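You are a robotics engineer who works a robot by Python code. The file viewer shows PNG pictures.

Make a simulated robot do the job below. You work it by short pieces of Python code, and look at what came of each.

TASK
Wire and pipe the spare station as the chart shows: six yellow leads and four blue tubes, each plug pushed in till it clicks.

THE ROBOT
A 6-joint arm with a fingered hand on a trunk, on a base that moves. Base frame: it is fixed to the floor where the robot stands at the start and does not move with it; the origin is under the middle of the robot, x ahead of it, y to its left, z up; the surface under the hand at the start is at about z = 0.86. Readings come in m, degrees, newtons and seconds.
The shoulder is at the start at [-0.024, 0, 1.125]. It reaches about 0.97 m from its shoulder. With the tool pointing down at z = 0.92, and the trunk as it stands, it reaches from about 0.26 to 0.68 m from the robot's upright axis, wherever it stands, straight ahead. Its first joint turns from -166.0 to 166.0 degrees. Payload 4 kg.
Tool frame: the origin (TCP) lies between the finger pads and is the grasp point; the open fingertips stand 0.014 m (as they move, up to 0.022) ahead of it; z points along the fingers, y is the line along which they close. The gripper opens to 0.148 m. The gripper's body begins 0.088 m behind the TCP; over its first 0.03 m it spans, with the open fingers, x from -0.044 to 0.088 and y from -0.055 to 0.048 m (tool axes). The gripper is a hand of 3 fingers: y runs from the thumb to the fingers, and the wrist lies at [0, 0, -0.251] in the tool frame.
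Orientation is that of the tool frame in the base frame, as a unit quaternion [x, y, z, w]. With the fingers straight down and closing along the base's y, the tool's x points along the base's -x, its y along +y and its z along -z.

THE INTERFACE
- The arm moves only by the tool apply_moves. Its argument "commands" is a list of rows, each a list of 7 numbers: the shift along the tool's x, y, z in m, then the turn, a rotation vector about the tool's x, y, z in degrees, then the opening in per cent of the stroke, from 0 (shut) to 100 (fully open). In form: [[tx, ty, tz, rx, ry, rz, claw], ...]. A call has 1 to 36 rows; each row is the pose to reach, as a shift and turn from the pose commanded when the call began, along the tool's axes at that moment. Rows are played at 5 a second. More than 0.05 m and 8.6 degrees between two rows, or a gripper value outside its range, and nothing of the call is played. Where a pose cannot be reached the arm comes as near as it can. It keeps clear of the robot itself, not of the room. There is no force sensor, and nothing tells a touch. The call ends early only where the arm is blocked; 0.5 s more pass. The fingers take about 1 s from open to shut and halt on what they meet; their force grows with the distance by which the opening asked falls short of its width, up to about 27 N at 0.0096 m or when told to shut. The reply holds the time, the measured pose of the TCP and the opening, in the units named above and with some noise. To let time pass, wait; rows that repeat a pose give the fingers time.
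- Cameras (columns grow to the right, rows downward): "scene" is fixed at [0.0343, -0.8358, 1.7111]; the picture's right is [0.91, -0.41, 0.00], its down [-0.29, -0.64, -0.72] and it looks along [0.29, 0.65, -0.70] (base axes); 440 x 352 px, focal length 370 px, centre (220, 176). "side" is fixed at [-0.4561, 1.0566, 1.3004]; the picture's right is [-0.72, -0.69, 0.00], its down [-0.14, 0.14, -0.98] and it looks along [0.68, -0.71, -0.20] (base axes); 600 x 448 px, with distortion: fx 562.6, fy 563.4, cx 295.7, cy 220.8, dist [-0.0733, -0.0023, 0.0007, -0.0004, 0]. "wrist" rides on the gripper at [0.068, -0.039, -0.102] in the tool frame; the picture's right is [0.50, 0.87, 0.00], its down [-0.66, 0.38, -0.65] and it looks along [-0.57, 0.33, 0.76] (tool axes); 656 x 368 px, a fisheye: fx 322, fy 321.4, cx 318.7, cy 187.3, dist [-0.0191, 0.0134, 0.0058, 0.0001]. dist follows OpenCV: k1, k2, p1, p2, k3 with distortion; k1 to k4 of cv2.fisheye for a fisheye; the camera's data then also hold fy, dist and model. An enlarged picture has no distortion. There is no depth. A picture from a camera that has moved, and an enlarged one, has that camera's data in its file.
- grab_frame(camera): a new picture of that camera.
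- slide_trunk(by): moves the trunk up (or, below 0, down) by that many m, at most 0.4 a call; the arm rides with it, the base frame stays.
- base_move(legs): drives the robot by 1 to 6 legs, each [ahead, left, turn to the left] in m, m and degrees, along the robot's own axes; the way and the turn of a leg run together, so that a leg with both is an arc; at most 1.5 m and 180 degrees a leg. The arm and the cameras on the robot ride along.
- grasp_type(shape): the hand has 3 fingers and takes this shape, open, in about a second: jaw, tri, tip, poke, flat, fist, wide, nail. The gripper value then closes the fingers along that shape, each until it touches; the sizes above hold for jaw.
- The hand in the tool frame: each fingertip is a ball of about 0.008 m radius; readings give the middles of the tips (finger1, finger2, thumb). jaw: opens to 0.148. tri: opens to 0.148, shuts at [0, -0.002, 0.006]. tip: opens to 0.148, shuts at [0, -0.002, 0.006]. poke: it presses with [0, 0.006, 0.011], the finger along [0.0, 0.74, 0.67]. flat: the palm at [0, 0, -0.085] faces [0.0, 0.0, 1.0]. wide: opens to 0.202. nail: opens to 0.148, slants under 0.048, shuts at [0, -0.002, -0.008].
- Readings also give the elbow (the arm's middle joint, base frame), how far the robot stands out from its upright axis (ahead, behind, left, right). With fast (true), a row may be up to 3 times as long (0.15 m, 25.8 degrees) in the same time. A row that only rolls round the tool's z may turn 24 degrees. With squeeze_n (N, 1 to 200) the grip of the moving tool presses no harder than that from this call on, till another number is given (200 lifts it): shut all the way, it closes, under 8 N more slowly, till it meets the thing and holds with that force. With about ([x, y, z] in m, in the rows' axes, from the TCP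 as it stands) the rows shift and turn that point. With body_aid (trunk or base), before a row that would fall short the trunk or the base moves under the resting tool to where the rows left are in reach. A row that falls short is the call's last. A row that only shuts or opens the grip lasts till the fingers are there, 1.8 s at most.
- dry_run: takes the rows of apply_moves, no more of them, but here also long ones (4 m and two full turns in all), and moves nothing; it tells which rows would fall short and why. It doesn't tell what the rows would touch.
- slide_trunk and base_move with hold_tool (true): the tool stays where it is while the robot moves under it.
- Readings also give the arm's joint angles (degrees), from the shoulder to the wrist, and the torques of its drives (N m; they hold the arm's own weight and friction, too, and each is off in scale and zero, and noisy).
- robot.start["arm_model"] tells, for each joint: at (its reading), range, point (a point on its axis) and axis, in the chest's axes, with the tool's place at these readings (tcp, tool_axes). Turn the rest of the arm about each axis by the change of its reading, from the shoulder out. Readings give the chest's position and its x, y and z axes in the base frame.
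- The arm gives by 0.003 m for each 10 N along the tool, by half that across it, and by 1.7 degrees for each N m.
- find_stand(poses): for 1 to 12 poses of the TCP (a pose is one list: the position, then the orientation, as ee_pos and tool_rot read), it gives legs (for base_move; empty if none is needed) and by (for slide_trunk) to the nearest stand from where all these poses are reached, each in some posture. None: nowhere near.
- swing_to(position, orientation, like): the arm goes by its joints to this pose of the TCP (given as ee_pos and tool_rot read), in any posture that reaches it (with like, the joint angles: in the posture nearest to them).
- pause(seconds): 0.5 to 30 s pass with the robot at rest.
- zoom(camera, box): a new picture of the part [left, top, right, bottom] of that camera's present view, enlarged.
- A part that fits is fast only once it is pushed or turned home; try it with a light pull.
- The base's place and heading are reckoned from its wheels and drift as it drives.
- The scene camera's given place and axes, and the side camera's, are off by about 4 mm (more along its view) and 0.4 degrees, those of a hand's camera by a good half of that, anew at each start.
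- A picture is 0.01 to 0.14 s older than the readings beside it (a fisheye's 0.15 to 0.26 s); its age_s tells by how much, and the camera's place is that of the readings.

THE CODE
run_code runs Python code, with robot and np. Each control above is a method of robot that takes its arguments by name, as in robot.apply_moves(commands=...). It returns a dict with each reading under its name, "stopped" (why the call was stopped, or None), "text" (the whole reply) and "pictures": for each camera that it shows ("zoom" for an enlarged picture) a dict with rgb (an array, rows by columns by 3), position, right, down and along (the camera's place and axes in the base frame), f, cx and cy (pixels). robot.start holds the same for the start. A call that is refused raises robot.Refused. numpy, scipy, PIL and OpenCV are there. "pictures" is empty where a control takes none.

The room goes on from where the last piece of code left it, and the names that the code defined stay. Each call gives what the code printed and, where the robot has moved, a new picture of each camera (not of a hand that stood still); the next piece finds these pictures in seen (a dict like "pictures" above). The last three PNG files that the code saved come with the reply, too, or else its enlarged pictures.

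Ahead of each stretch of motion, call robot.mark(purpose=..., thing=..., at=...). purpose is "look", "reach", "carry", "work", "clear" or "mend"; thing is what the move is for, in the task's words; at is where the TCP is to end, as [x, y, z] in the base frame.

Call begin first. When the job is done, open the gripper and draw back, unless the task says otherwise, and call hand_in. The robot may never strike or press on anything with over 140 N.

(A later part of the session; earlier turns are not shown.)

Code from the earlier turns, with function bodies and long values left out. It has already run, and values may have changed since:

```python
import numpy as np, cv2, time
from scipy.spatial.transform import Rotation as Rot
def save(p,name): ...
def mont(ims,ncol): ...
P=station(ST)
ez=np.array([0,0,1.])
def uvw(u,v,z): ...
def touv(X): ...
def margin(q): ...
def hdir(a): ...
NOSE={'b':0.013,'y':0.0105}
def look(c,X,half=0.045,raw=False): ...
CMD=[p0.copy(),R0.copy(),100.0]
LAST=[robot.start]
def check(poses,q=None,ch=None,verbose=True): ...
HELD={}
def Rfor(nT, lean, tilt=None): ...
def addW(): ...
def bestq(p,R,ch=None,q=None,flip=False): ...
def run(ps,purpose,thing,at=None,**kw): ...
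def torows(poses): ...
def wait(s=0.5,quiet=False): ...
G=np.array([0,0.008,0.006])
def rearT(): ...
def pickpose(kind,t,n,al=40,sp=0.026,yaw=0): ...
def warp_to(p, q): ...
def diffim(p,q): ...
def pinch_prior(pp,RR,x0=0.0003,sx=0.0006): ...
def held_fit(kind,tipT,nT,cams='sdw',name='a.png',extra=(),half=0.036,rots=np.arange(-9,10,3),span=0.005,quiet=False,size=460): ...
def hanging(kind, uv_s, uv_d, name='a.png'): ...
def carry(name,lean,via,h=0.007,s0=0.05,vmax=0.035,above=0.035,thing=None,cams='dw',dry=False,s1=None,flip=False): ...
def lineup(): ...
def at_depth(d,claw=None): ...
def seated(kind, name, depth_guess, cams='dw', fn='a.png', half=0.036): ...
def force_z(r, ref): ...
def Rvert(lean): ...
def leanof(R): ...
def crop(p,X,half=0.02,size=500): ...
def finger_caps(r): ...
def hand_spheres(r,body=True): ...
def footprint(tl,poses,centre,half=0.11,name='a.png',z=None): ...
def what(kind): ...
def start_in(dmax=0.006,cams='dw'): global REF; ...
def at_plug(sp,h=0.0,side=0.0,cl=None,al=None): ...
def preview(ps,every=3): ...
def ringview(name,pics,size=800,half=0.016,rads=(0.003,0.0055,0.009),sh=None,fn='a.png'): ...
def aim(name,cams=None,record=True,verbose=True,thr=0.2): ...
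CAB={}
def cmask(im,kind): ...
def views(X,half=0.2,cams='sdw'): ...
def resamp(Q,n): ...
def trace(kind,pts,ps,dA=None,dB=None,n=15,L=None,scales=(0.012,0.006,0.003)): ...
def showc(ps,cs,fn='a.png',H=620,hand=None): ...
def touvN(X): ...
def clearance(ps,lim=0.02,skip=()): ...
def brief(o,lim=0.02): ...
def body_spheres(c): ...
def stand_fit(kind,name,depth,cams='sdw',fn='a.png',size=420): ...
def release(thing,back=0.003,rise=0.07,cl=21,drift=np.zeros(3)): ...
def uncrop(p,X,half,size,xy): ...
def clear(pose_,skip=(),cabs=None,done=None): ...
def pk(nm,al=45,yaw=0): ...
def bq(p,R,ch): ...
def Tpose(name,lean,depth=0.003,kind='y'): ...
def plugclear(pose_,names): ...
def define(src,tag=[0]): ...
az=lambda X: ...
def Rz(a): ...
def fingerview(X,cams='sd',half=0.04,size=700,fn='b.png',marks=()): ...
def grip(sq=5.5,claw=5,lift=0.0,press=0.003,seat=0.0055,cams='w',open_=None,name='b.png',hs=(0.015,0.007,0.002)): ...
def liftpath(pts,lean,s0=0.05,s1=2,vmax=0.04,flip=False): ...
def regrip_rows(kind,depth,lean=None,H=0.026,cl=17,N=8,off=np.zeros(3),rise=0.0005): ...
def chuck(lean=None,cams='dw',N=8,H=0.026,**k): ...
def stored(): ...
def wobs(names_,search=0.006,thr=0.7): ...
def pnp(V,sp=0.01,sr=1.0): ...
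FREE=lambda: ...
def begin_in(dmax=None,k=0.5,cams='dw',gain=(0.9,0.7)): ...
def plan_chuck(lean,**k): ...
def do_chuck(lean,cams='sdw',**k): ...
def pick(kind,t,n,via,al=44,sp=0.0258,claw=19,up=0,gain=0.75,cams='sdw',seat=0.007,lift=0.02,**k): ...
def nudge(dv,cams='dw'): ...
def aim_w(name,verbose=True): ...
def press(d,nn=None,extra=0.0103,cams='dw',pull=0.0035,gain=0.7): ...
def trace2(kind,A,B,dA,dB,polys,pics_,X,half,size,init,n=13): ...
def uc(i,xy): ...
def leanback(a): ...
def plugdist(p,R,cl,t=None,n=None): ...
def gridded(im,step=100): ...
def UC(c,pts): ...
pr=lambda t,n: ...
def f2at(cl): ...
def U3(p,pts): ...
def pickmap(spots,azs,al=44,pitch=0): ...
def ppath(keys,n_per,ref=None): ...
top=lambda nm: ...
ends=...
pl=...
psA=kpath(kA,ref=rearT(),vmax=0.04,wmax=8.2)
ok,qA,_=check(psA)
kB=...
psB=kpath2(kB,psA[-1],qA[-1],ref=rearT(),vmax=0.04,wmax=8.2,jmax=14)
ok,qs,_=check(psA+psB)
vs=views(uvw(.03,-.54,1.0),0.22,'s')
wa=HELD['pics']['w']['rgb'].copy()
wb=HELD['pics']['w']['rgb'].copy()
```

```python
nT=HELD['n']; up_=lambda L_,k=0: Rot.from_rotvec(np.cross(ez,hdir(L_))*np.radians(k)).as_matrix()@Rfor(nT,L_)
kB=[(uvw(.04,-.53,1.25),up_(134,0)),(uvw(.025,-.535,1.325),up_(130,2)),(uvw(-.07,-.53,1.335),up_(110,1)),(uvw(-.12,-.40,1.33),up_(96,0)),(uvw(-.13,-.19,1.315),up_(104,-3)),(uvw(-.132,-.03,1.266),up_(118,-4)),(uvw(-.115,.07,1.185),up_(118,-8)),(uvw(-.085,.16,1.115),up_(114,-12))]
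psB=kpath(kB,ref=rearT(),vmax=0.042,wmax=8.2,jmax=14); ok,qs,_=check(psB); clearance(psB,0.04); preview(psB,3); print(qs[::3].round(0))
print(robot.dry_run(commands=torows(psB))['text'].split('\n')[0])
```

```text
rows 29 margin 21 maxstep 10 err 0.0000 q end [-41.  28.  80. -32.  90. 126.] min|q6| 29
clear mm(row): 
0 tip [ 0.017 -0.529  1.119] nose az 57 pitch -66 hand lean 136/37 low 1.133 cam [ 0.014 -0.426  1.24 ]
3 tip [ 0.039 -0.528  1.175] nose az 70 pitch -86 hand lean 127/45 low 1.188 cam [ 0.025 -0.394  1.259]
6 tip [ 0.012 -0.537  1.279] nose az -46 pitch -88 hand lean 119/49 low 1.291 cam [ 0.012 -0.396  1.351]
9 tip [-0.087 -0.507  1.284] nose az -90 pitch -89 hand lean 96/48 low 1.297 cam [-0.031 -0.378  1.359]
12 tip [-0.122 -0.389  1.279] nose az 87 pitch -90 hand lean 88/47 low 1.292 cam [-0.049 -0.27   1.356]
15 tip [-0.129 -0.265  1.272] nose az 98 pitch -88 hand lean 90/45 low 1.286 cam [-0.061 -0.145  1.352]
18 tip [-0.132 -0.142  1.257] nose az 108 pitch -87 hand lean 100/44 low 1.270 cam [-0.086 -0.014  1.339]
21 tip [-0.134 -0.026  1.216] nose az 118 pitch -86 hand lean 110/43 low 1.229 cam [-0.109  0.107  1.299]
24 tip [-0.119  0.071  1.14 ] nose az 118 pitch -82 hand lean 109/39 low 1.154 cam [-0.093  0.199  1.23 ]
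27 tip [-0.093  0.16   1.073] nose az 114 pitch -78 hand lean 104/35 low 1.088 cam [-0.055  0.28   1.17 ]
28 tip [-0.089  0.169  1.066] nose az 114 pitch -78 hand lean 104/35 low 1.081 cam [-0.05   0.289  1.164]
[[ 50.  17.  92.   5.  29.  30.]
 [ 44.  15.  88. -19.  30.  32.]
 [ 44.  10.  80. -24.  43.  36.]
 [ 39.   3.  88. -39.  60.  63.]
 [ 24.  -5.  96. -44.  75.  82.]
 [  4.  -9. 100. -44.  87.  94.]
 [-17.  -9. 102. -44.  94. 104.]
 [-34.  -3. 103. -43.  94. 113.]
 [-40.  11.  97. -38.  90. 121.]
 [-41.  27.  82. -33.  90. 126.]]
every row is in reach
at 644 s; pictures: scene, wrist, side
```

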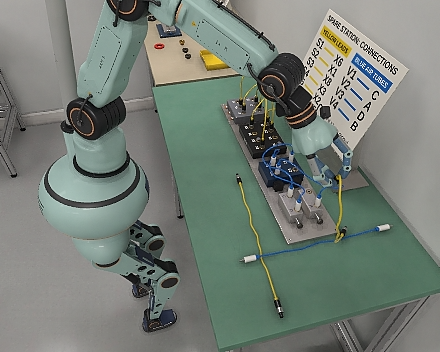

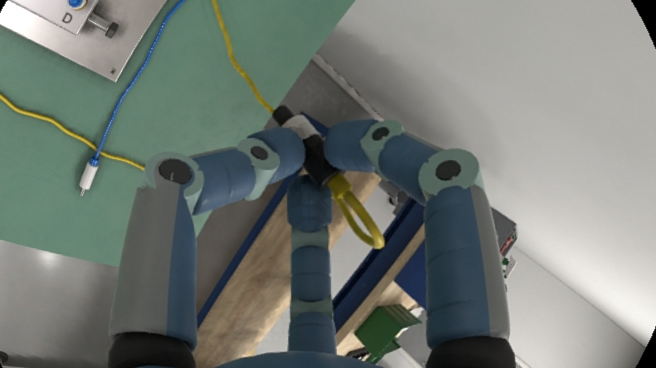

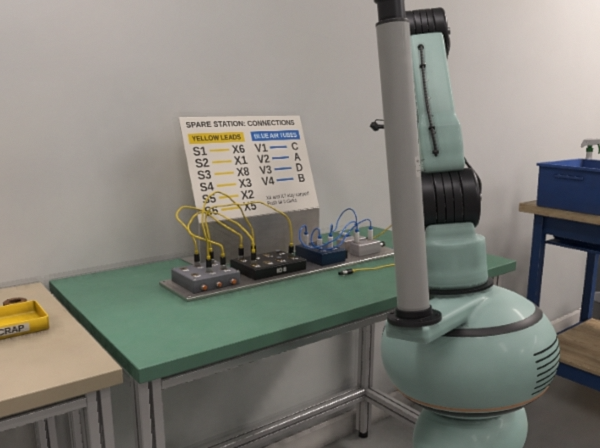

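```python
r=run(psB,'carry','yellow lead plug to S1',at=P['S1']+ez*0.04)
vs=views(uvw(-.08,.03,.98),0.25,'sd'); showc(vs,[],'a.png',H=700)
if r['fingertips'][0][0]-r['fingertips'][1][0]>0.022: held_fit('y',HELD['tip'],HELD['n'],cams='sdw',name='b.png')
```

```text
rows 29 margin 21 maxstep 10 err 0.0000 q end [-41.  28.  80. -32.  90. 126.] min|q6| 29
t 649.8 stop None uvz [-0.0889  0.1713  1.1037] err(world mm) [0.4 0.8 0.3] rot [-0.07  0.11 -0.15] gap 0.0201
  tips [[14.3, 5.7, 4.9], [-13.5, 5.4, 3.5], [-0.2, -13.1, 3.9]] q [-41.1, 28.5, 0.0, 79.4, -32.2, 90.1, 125.8] tq [-1.09, -19.58, 0.1, -6.8, -0.54, 0.48, 0.0]
tip [  4.  -22.3  30.1] alpha 51.5 side 5.3 tilt 16.7 sp 28.9 off [ 0.4  0.  -0. ] [(164, 170, 0.01), (136, 138, 0.09), (136, 138, 0.05)] score [4.7, 4.6, 4.4] shifts [[1.0, 0.3, 0.8], [-0.0, 0.0, 1.0], [0.0, -0.0, 0.0]]
at 651 s; pictures: scene, wrist, side, a.png, b.png
```

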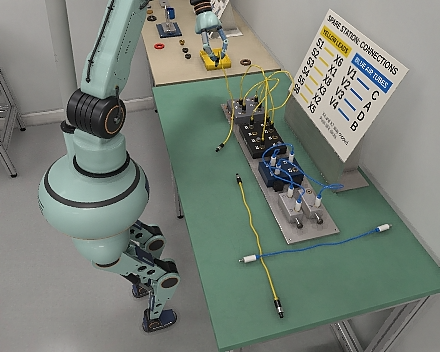

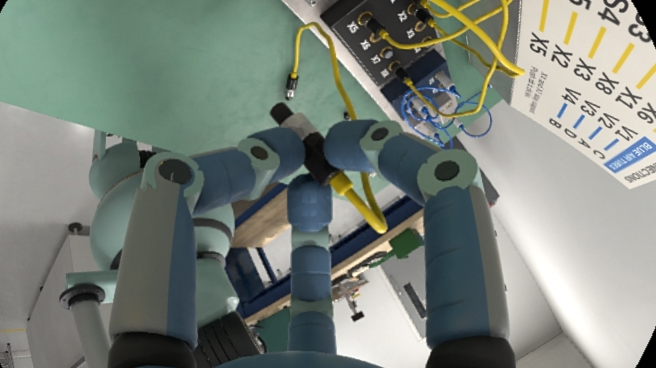

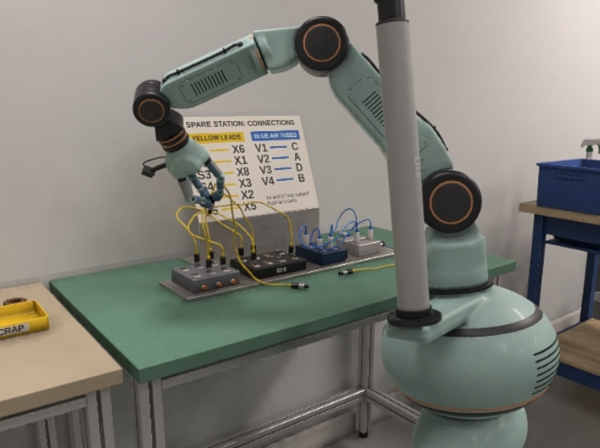

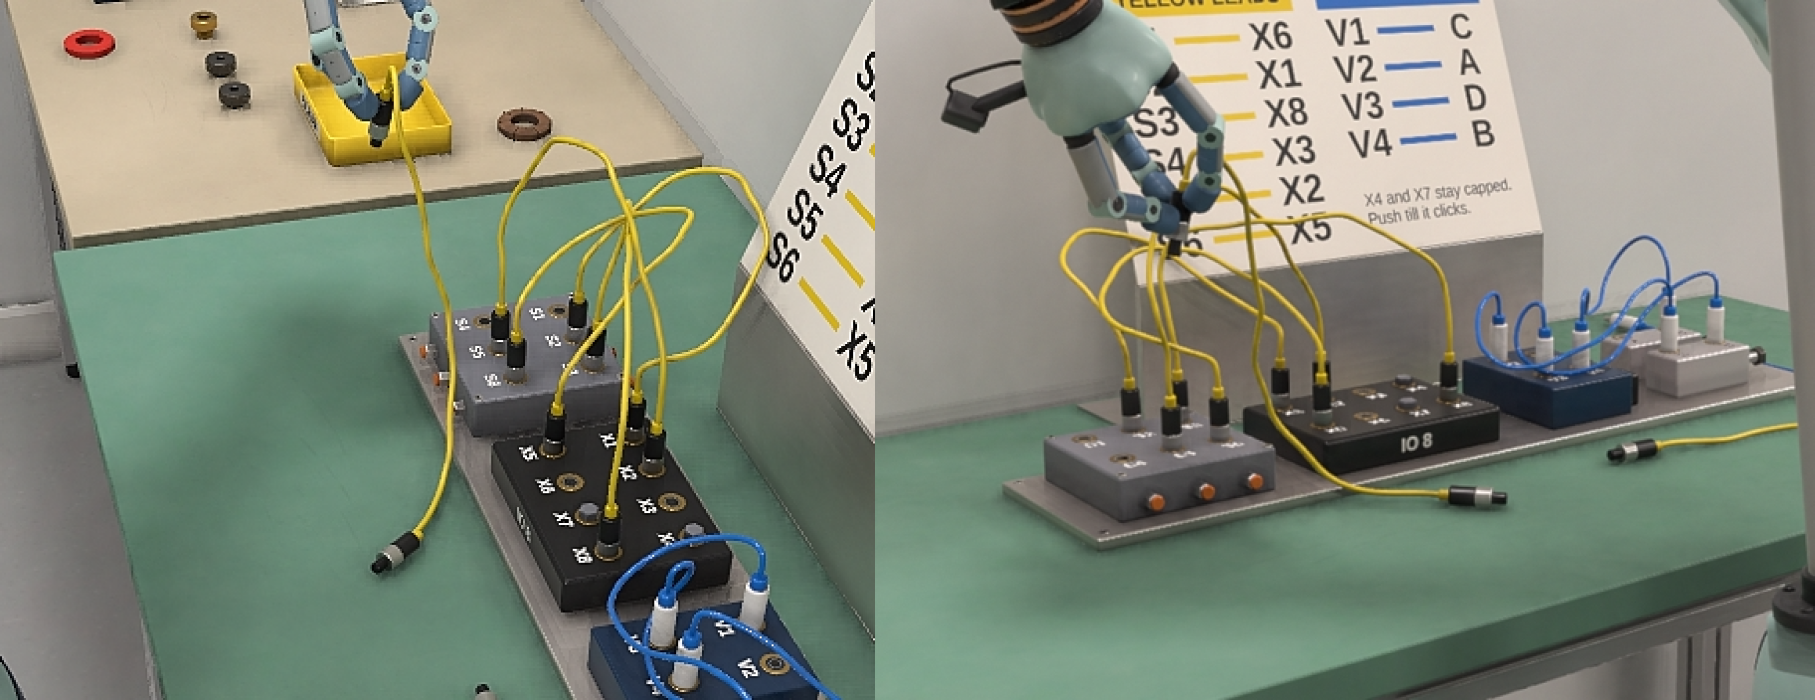

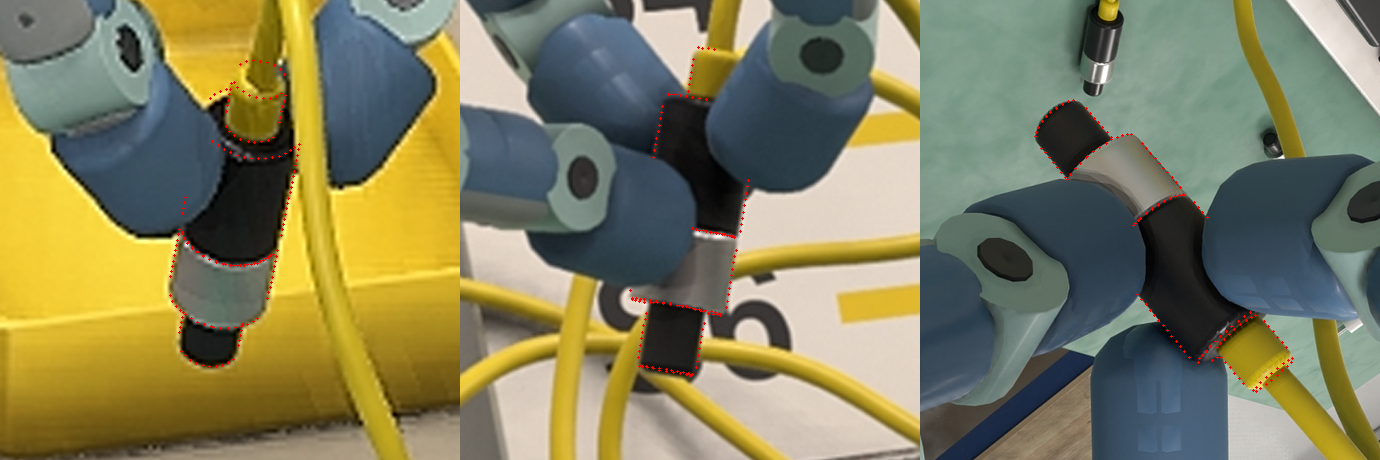

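```python
import inspect
ps=views(uvw(-0.07,0.06,0.95),0.26,'sd'); showc(ps,[],'a.png',H=700)
print(touv(CMD[0]),CMD[2],LAST[0].keys())
```

```text
[-0.08918234  0.17036068  1.1033597 ] 5.0 dict_keys(['stopped', 'text', 'time_s', 'ee_pos', 'tool_rot', 'finger_gap', 'shape', 'fingertips', 'joint angles', 'joint torques', 'elbow', "joints allow a turn about the tool's z of", 'trunk travel left (down, up)', 'robot x, y, heading', 'stands out', 'chest position', 'chest axes', 'pictures'])
at 651 s; pictures: a.png
```

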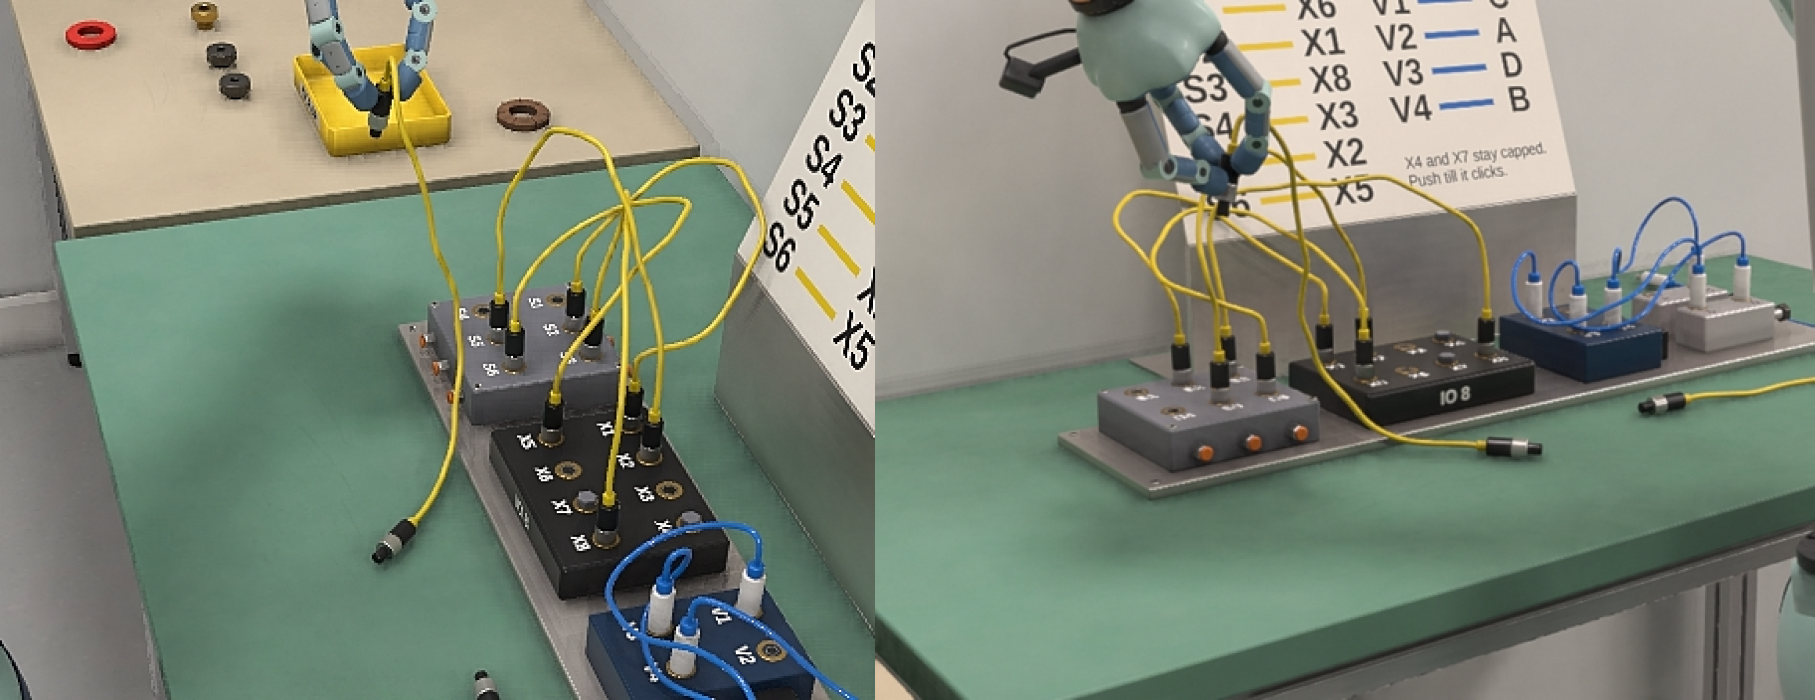

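```python
leans('S1',[90,100,105,110,115,120,130],[80,95,110,120])
p=look('s',uvw(-0.12,-0.03,0.867),0.07); X=uvw(-0.12,-0.03,0.867); save(gridded(crop(p,X,0.07,700)),'a.png')
print(touvN(CAB['S5'][::8]).round(3).tolist()); print(touvN(CAB['X1'][::8]).round(3).tolist()); print(touvN(CAB['X5'][::8]).round(3).tolist());print(touvN(CAB['S3'][::8]).round(3).tolist()); print(touv(P['S1']),touv(P['X6']))
```

```text
lean 90 None S 9
lean 100 None S 9
lean 105 None S 9
lean 110 None S 9
lean 115 ([-34.0, 70.0, 34.0, -48.0, 99.0, 119.0], 16) S 9 pS2 22
lean 120 ([-35.0, 65.0, 45.0, -49.0, 93.0, 120.0], 22) S 9 pS2 21
lean 130 ([-36.0, 58.0, 60.0, -54.0, 82.0, 121.0], 33) S 9 pS2 18
chuck 80 cX1 -11 cX5 -7 cS5 12 pS2 14 S 15 pS5 20 | high cX1 -11 cX5 -8 cS5 9
chuck 95 cX1 -4 cX5 4 cS5 9 S 15 pS2 16 pS5 18 | high cX1 -4 cX5 4 cS5 8
chuck 110 cX5 -8 cX1 5 pS2 9 cS5 12 S 15 pS5 22 | high cX5 -7 cX1 5 cS5 9 pS2 10
chuck 120 cX5 -9 pS2 3 cX1 9 cS5 10 S 15 | high cX5 -9 pS2 6 cS5 8 cX1 8
[[0.0, 0.13, 0.945], [-0.001, 0.132, 0.98], [0.001, 0.136, 1.016], [0.015, 0.134, 1.049], [0.022, 0.119, 1.079], [0.034, 0.09, 1.093], [0.05, 0.06, 1.085], [0.055, 0.032, 1.063], [0.057, 0.004, 1.04], [0.063, -0.018, 1.012], [0.064, -0.035, 0.981], [0.062, -0.04, 0.945]]
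[[0.062, 0.13, 0.945], [0.071, 0.134, 0.975], [0.101, 0.142, 0.997], [0.132, 0.148, 1.016], [0.164, 0.138, 1.026], [0.172, 0.108, 1.037], [0.174, 0.071, 1.028], [0.165, 0.04, 1.012], [0.143, 0.015, 0.994], [0.116, -0.001, 0.974], [0.079, -0.003, 0.967], [0.062, -0.0, 0.945]]
[[0.0, 0.09, 0.945], [0.007, 0.103, 0.972], [0.033, 0.129, 0.98], [0.066, 0.14, 0.988], [0.098, 0.135, 1.004], [0.122, 0.112, 1.017], [0.125, 0.082, 1.029], [0.101, 0.054, 1.027], [0.072, 0.035, 1.015], [0.044, 0.017, 0.998], [0.016, 0.007, 0.976], [0.0, 0.0, 0.945]]
[[0.062, 0.09, 0.945], [0.068, 0.093, 0.98], [0.076, 0.095, 1.015], [0.074, 0.082, 1.045], [0.063, 0.05, 1.053], [0.051, 0.016, 1.054], [0.037, -0.018, 1.056], [0.026, -0.05, 1.052], [0.015, -0.079, 1.033], [0.006, -0.106, 1.011], [-0.0, -0.118, 0.98], [-0.0, -0.12, 0.945]]
[0.062      0.17       0.90452166] [-5.18902112e-18 -4.00000000e-02  9.00521663e-01]
at 651 s; pictures: a.png
```

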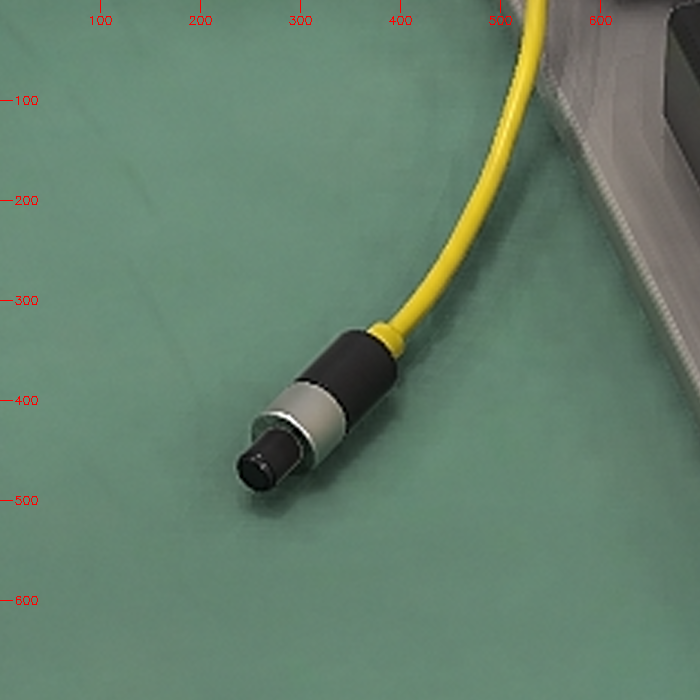

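```python
tt,nt,_=fromcrop('y',p,X,0.07,700,(258,468),(385,340))
print(G,NOSE)
for al in (44,50,56):
  for yaw in (0,15,-15):
    pg,R,pin,nh=pickpose('y',tt,nt,al,0.026,yaw); q=bestq(pg,R); print(al,yaw,None if q is None else (q.round(0).tolist(),round(margin(q))),brief(clear((pg,R,19)),0.03),touv(pg+R@[0,0,-0.251]).round(3))
```

```text
tip uv [-0.1484 -0.0632  0.8676] ang -136.8 pitch 0.1 [(189, 189, 0.14), (194, 199, 0.1)] score 4.5
[0.    0.008 0.006] {'b': 0.0133, 'y': 0.01}
44 0 ([-12.0, 46.0, 92.0, -17.0, 79.0, -11.0], 36) cS5 -19 table -1 cS3 0 X 7 plate 10 pX5 17 cX5 22 [0.009 0.084 1.055]
44 15 ([-17.0, 44.0, 97.0, -25.0, 75.0, -15.0], 40) cS5 -16 table -1 plate 11 X 12 cX5 28 [-0.028  0.114  1.055]
44 -15 ([-8.0, 47.0, 89.0, -9.0, 82.0, -6.0], 33) cS5 -38 cS3 -38 cX5 -7 table -1 X 7 pX5 8 plate 12 [0.036 0.046 1.055]
50 0 ([-12.0, 42.0, 97.0, -16.0, 72.0, -12.0], 43) cS5 -14 table -1 X 12 cS3 12 plate 14 pX5 25 cX5 29 [-0.006  0.07   1.073]
50 15 ([-16.0, 41.0, 101.0, -24.0, 68.0, -16.0], 46) table -1 cS5 3 plate 14 X 15 [-0.038  0.097  1.073]
50 -15 ([-7.0, 43.0, 94.0, -9.0, 75.0, -6.0], 40) cS5 -26 cS3 -20 table -1 X 12 cX5 15 plate 16 pX5 17 [0.018 0.037 1.073]
56 0 ([-11.0, 38.0, 102.0, -15.0, 65.0, -12.0], 45) table -1 cS5 4 X 16 plate 17 cS3 27 [-0.022  0.055  1.088]
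56 15 ([-14.0, 37.0, 106.0, -23.0, 61.0, -17.0], 41) table -1 plate 17 X 17 cS5 18 [-0.05   0.078  1.088]
56 -15 ([-7.0, 39.0, 99.0, -8.0, 67.0, -6.0], 48) cS5 -3 table -1 cS3 0 X 18 plate 20 pX5 27 cX5 30 [-1.000e-03  2.600e-02  1.088e+00]
at 651 s; pictures: b.png
```

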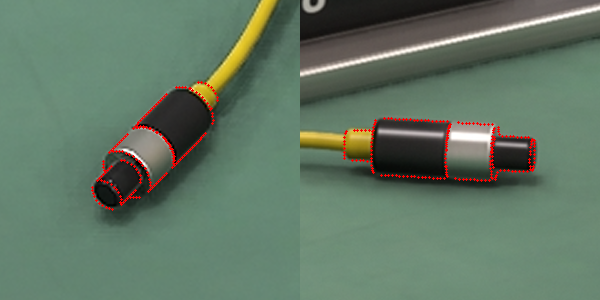

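```python
TAIL=(tt,nt)
print(touv(CMD[0]+CMD[1]@rearT()).round(3), LAST[0]['joint angles'])
for L_ in (118,122):
    ps=carry('S1',L_,[uvw(-0.02,0.205,1.06),uvw(0.035,0.195,1.015)],s0=0.0,above=0.025,dry=True,s1=2); clearance(ps); armclear(ps); preview(ps,2)
```

```text
[-0.084  0.158  1.114] [-41.1, 28.5, 0.0, 79.4, -32.2, 90.1, 125.8]
q [-35.  66.  41. -49.  96. 119.]
rows 9 margin 14 maxstep 8 err 0.0000 q end [-35.  66.  41. -49.  96. 119.] min|q6| 91
clear mm(row): S 6(8)
forearm mm(row):  | last elbow [-0.235  0.131  1.206] wrist [-0.     0.367  1.103]
0 tip [-0.08   0.182  1.058] nose az 108 pitch -74 hand lean 104/36 low 1.074 cam [-0.042  0.3    1.155]
2 tip [-0.037  0.209  1.022] nose az 107 pitch -80 hand lean 106/42 low 1.037 cam [-0.005  0.337  1.108]
4 tip [0.014 0.204 0.984] nose az 106 pitch -88 hand lean 107/49 low 0.997 cam [0.04  0.343 1.054]
6 tip [0.053 0.178 0.942] nose az 126 pitch -90 hand lean 107/52 low 0.955 cam [0.079 0.319 1.007]
8 tip [0.062 0.17  0.912] nose az 126 pitch -90 hand lean 107/52 low 0.924 cam [0.088 0.311 0.977]
q [-35.  62.  49. -50.  91. 120.]
rows 9 margin 19 maxstep 7 err 0.0000 q end [-35.  62.  49. -50.  91. 120.] min|q6| 90
clear mm(row): S 6(8)
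forearm mm(row):  | last elbow [-0.239  0.128  1.228] wrist [-0.014  0.362  1.103]
0 tip [-0.08   0.182  1.058] nose az 108 pitch -74 hand lean 104/36 low 1.074 cam [-0.042  0.301  1.155]
2 tip [-0.037  0.209  1.022] nose az 108 pitch -80 hand lean 108/42 low 1.037 cam [-0.009  0.338  1.108]
4 tip [0.014 0.204 0.984] nose az 107 pitch -88 hand lean 111/49 low 0.997 cam [0.032 0.344 1.054]
6 tip [0.054 0.178 0.942] nose az 126 pitch -90 hand lean 111/52 low 0.955 cam [0.069 0.321 1.007]
8 tip [0.062 0.17  0.912] nose az 126 pitch -90 hand lean 111/52 low 0.924 cam [0.078 0.312 0.977]
at 651 s; pictures: none, as the robot has not moved
```

```python
r=carry('S1',121,[uvw(-0.02,0.2,1.06),uvw(0.035,0.19,1.015)],s0=0.0,above=0.025,s1=2,vmax=0.028,cams='sdw')
ps=views(uvw(-0.02,0.1,0.95),0.2,'sd'); showc(ps,[],'a.png',H=600)
```

```text
q [-35.  63.  47. -50.  92. 120.]
rows 10 margin 19 maxstep 6 err 0.0000 q end [-35.  63.  47. -50.  92. 120.] min|q6| 90
t 653.1 stop None uvz [0.0556 0.1775 0.9465] err(world mm) [-1.9 -0.7 -1.4] rot [0.07 0.14 0.23] gap 0.0201
  tips [[14.3, 5.7, 4.9], [-13.5, 5.4, 3.5], [-0.2, -13.1, 3.9]] q [-35.3, 62.9, 0.0, 47.7, -49.7, 91.8, 119.7] tq [-2.02, -25.52, 0.21, -6.25, -0.69, 0.47, 0.07]
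tip [  3.1 -21.   31.4] alpha 48.9 side 3.9 tilt 3.0 sp 28.7 off [0.4 0.1 0. ] [(162, 174, 0.0), (111, 114, 0.1), (134, 137, 0.05)] score [4.0, 2.9, 4.5] shifts [[0.6, 0.5, 0.4], [0.2, 0.7, 0.5], [0.0, 0.0, 0.0]]
[('s', 0.21, [-4.1, 2.9, 0.8], [3.2, -4.8, 6.2]), ('d', 0.86, [-0.1, 0.0, -0.1], [-1.2, -1.7, 7.2]), ('w', 0.95, [-0.5, 0.1, 0.0], [-1.0, -2.5, 6.5])]
tip - socket (u,v,z mm) [-0.48 -2.03  6.93] sd [0.13 0.16 0.12]
at 656 s; pictures: scene, wrist, side, a.png
```

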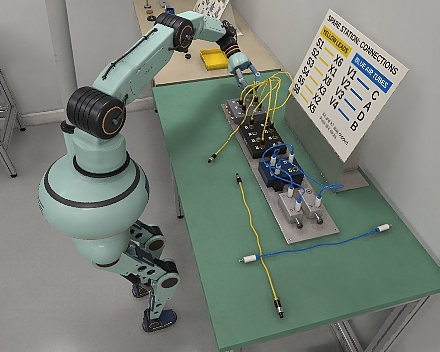

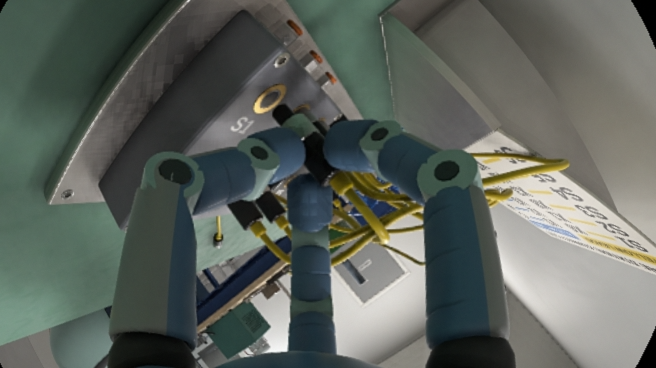

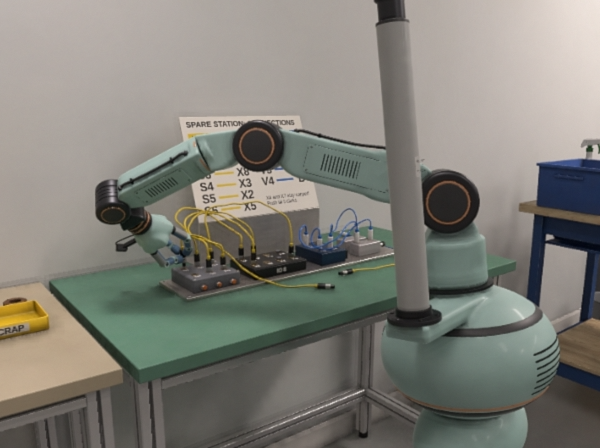

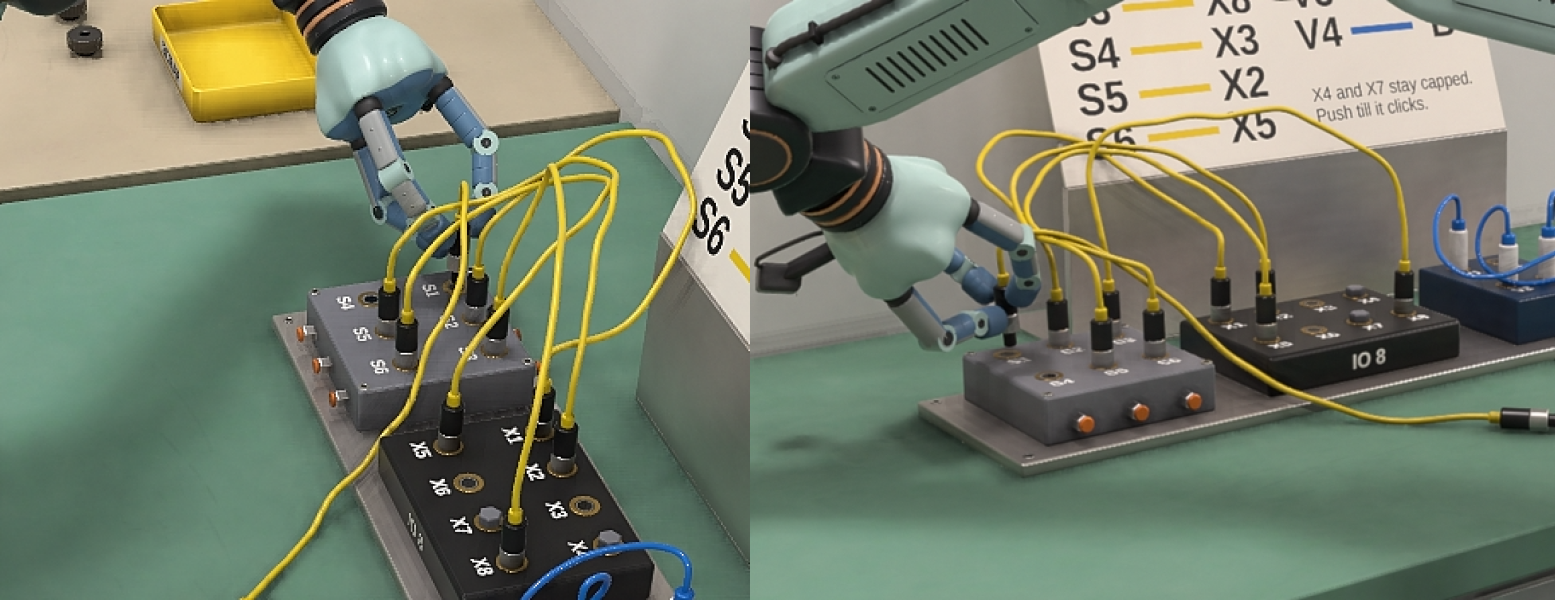

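```python
square(h=0.003,cams='dw')
```

```text
rows 2 margin 25 maxstep 2 err 0.0000 q end [-35.  61.  50. -48.  89. 121.] min|q6| 89
t 659.3 stop None uvz [0.0565 0.1788 0.9433] err(world mm) [-0.9  0.3 -0.8] rot [-0.19 -0.21  0.14] gap 0.0201
  tips [[14.3, 5.7, 4.9], [-11.6, 5.2, 3.6], [-0.2, -13.1, 3.9]] q [-35.0, 61.0, 0.0, 50.6, -48.5, 88.7, 121.5] tq [-2.09, -25.13, -0.36, -6.2, -0.63, 0.43, 0.03]
tip [  2.7 -20.3  32.1] alpha 47.5 side 3.3 tilt 1.9 sp 28.6 off [0.4 0.1 0.1] [(109, 112, 0.1), (130, 131, 0.05)] score [4.2, 4.4] shifts [[0.1, 0.3, 0.7], [0.0, 0.0, -0.0]]
[('d', 0.78, [-0.1, -0.0, -0.2], [-0.3, -0.9, 3.7]), ('w', 0.82, [-0.2, 0.2, -0.2], [-0.3, -1.4, 3.0])]
tip - socket (u,v,z mm) [ 0.04 -0.98  3.47] sd [0.14 0.17 0.13]
at 660 s; pictures: scene, wrist, side, a.png
```

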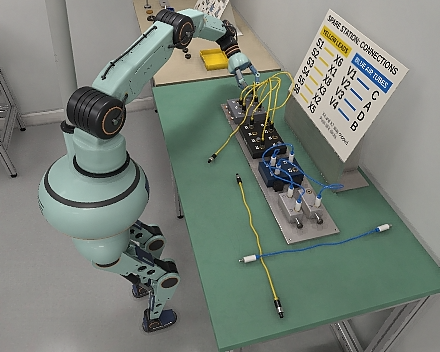

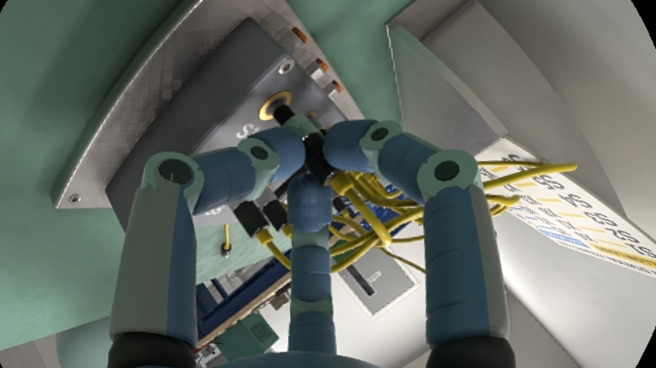

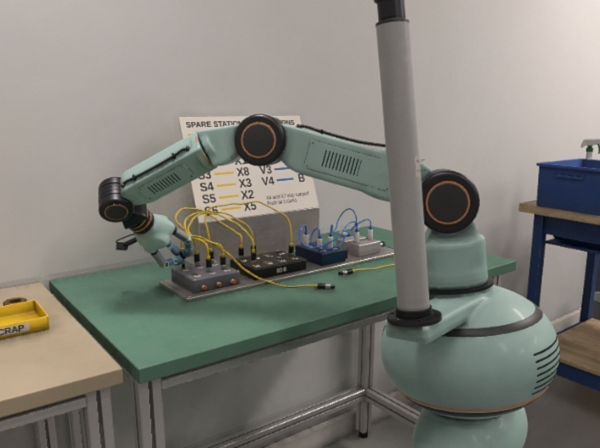

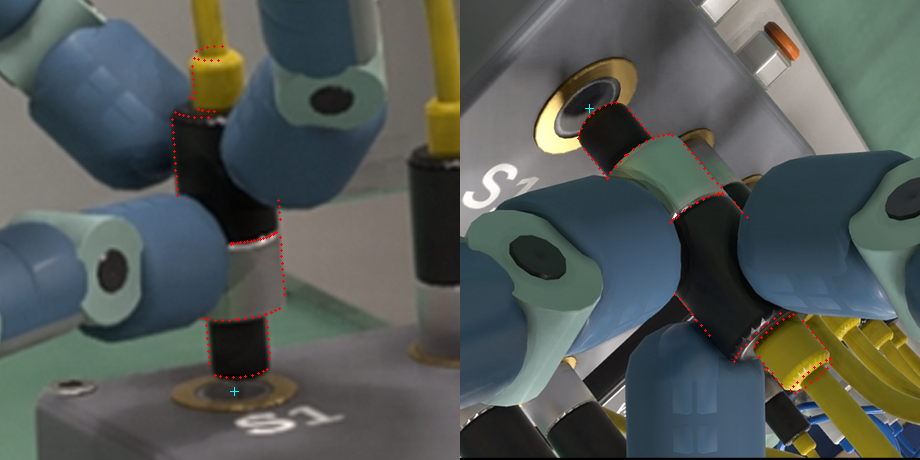

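```python
d,nn=begin_in(dmax=0.0063,cams='dw',k=0.7,gain=(0.9,1.0))
```

```text
rows 7 margin 27 maxstep 1 err 0.0000 q end [-35.  61.  51. -48.  87. 122.] min|q6| 87
t 663.8 stop None uvz [0.0568 0.1781 0.9354] err(world mm) [-0.5 -0.6  1. ] rot [-0.21 -0.17  0.06] gap 0.0195
  tips [[13.3, 5.4, 3.6], [-11.6, 5.2, 3.6], [-0.2, -13.1, 3.9]] q [-34.7, 61.0, 0.0, 51.5, -47.8, 87.2, 122.0] tq [-2.08, -24.42, -0.21, -5.86, -0.25, 0.32, 0.11]
force [ 0.2 -0.   2. ]
tip [  3.  -17.9  29.4] alpha 51.0 side 4.3 tilt 3.1 sp 25.0 off [0.4 1.2 1.5] [(108, 109, 0.07), (121, 125, 0.05)] score [3.7, 4.2] shifts [[0.2, -0.0, 0.9], [0.0, 0.0, 0.0]]
[('d', 0.73, [-0.1, -0.0, -0.1], [0.4, -0.0, -1.7]), ('w', 0.58, [0.3, 0.3, -0.7], [-0.2, -0.3, -2.1])]
tip - socket (u,v,z mm) [-0.01  0.21 -1.64] sd [0.26 0.23 0.16]
depth 1.71 top leans (u,v deg) [ 0.7 -2.8] [(106, 108, 0.02), (123, 128, 0.07)] [[0.0, 0.0, 0.0], [0.1, 0.1, -0.9]]
at 666 s; pictures: scene, wrist, side, a.png
```

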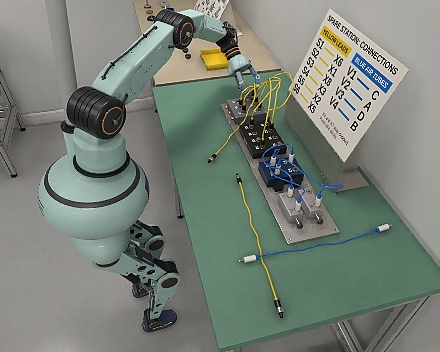

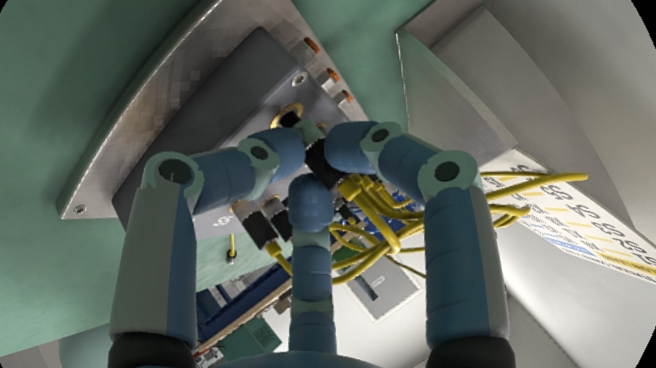

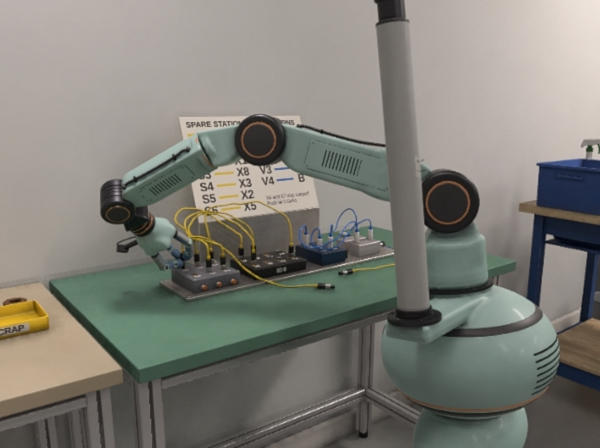

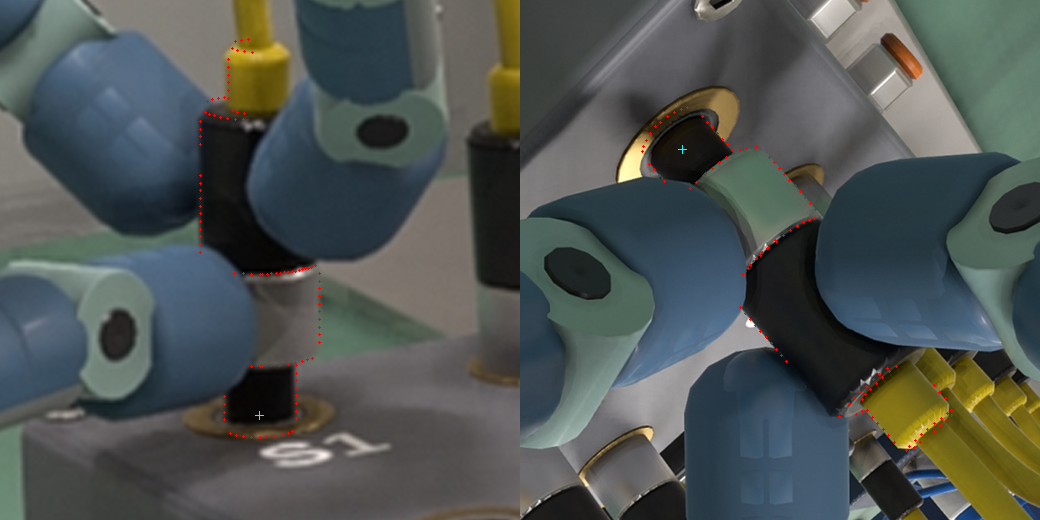

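```python
Xv=uvw(0.03,0.09,0.98); TP={c:look(c,Xv,0.15) for c in 'sd'}
save(mont([gridded(crop(TP[c],Xv,0.13,950)) for c in 'sd'],2),'a.png')
```

```text
at 668 s; pictures: a.png
```

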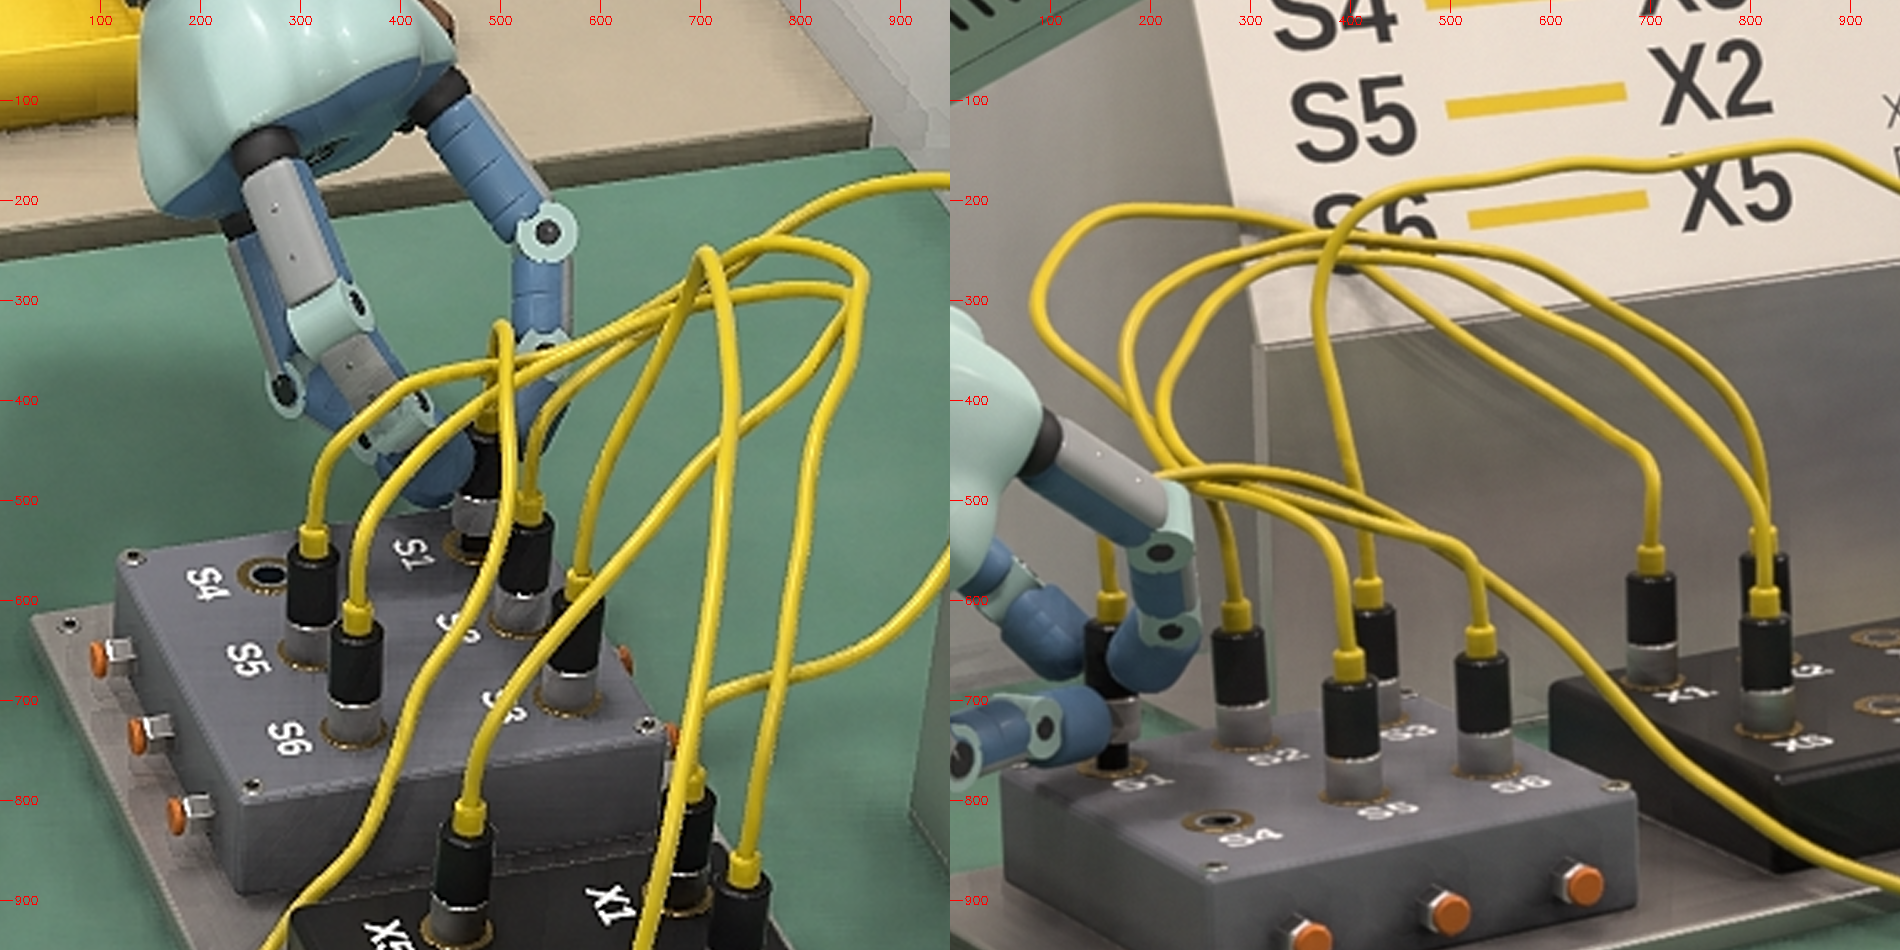

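```python
d,nn=nudge(-ez*0.0012+hdir(100)*0.0009)
```

```text
force [-0.3  0.7  1.1]
depth 2.09 top leans (u,v deg) [ 2.  -4.1] [(99, 104, 0.1), (111, 118, 0.06)] [[0.0, 0.0, 0.0], [-0.2, 0.1, -0.0]]
at 669 s; pictures: scene, wrist, side, b.png
```

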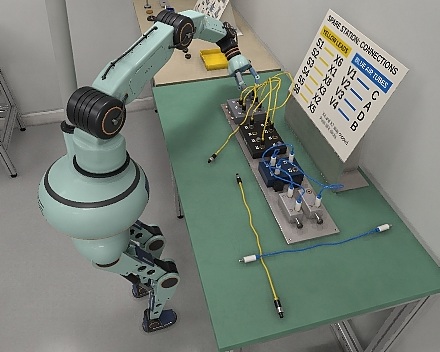

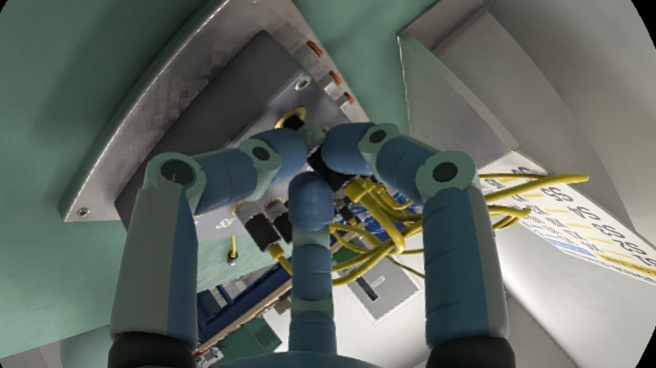

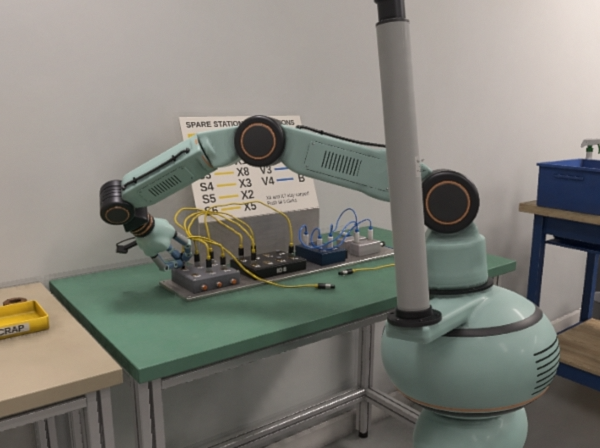

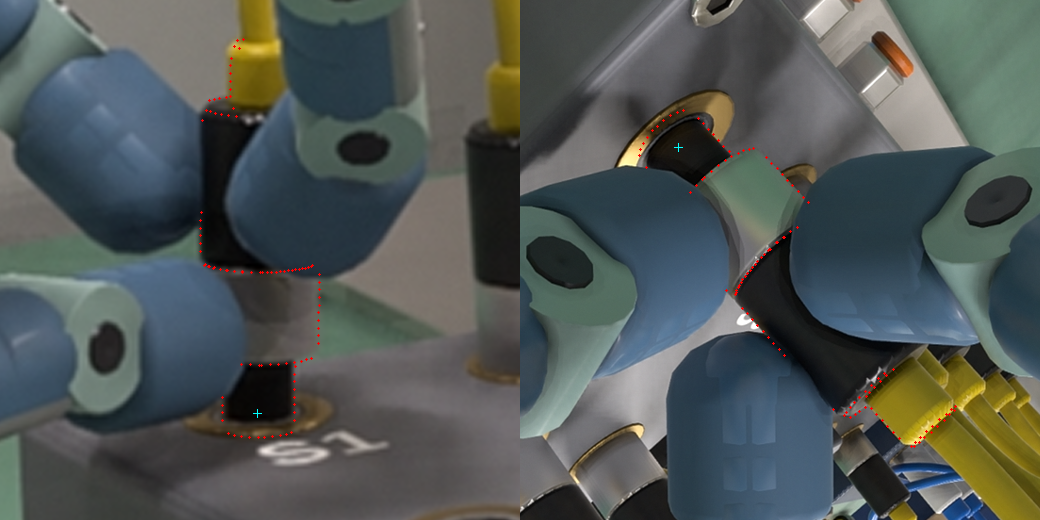

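```python
print({k:(v[0],v[1],np.array(v[2]).shape) for k,v in ends.items()}); print(ends['X5']); print(pl if 'pl' in globals() else None)
```

```text
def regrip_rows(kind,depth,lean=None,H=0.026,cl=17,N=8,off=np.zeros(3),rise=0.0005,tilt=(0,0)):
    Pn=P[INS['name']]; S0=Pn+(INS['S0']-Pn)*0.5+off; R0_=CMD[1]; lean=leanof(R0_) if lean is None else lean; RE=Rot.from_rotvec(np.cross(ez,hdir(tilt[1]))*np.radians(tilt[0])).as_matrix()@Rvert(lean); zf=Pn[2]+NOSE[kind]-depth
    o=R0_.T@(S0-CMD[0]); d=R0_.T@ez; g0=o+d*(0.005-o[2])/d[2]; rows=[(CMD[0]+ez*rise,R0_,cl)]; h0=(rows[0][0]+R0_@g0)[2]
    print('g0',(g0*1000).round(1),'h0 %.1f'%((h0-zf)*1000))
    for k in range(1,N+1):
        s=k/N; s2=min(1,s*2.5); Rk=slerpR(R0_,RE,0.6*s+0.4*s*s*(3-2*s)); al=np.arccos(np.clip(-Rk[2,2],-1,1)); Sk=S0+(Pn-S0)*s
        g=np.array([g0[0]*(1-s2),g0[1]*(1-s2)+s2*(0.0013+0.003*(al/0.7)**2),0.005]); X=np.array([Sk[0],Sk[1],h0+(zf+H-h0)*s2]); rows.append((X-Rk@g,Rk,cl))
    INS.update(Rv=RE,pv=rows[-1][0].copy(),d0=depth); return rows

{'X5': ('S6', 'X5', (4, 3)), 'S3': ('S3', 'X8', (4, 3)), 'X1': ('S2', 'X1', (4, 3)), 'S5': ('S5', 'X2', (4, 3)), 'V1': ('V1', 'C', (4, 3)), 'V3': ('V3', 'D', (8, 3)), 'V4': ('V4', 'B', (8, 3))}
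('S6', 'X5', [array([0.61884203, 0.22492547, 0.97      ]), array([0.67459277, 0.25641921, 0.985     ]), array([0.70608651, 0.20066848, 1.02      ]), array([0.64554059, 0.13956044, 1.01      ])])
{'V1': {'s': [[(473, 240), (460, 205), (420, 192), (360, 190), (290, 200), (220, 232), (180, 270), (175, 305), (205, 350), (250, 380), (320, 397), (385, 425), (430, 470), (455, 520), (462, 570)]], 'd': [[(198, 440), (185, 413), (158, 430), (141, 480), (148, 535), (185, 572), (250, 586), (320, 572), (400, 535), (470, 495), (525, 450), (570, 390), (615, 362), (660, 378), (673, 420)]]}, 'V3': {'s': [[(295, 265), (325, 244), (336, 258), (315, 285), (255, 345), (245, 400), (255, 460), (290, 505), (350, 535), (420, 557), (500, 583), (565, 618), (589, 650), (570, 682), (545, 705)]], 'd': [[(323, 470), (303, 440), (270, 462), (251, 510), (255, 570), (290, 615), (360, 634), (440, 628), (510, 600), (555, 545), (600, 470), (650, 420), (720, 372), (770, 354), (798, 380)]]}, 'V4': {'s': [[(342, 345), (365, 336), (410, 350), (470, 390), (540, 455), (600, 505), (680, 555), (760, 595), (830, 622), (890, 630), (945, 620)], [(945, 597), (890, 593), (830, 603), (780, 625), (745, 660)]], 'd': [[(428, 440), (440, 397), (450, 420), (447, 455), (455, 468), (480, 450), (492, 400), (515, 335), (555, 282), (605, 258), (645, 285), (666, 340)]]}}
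at 669 s; pictures: none, as the robot has not moved
```

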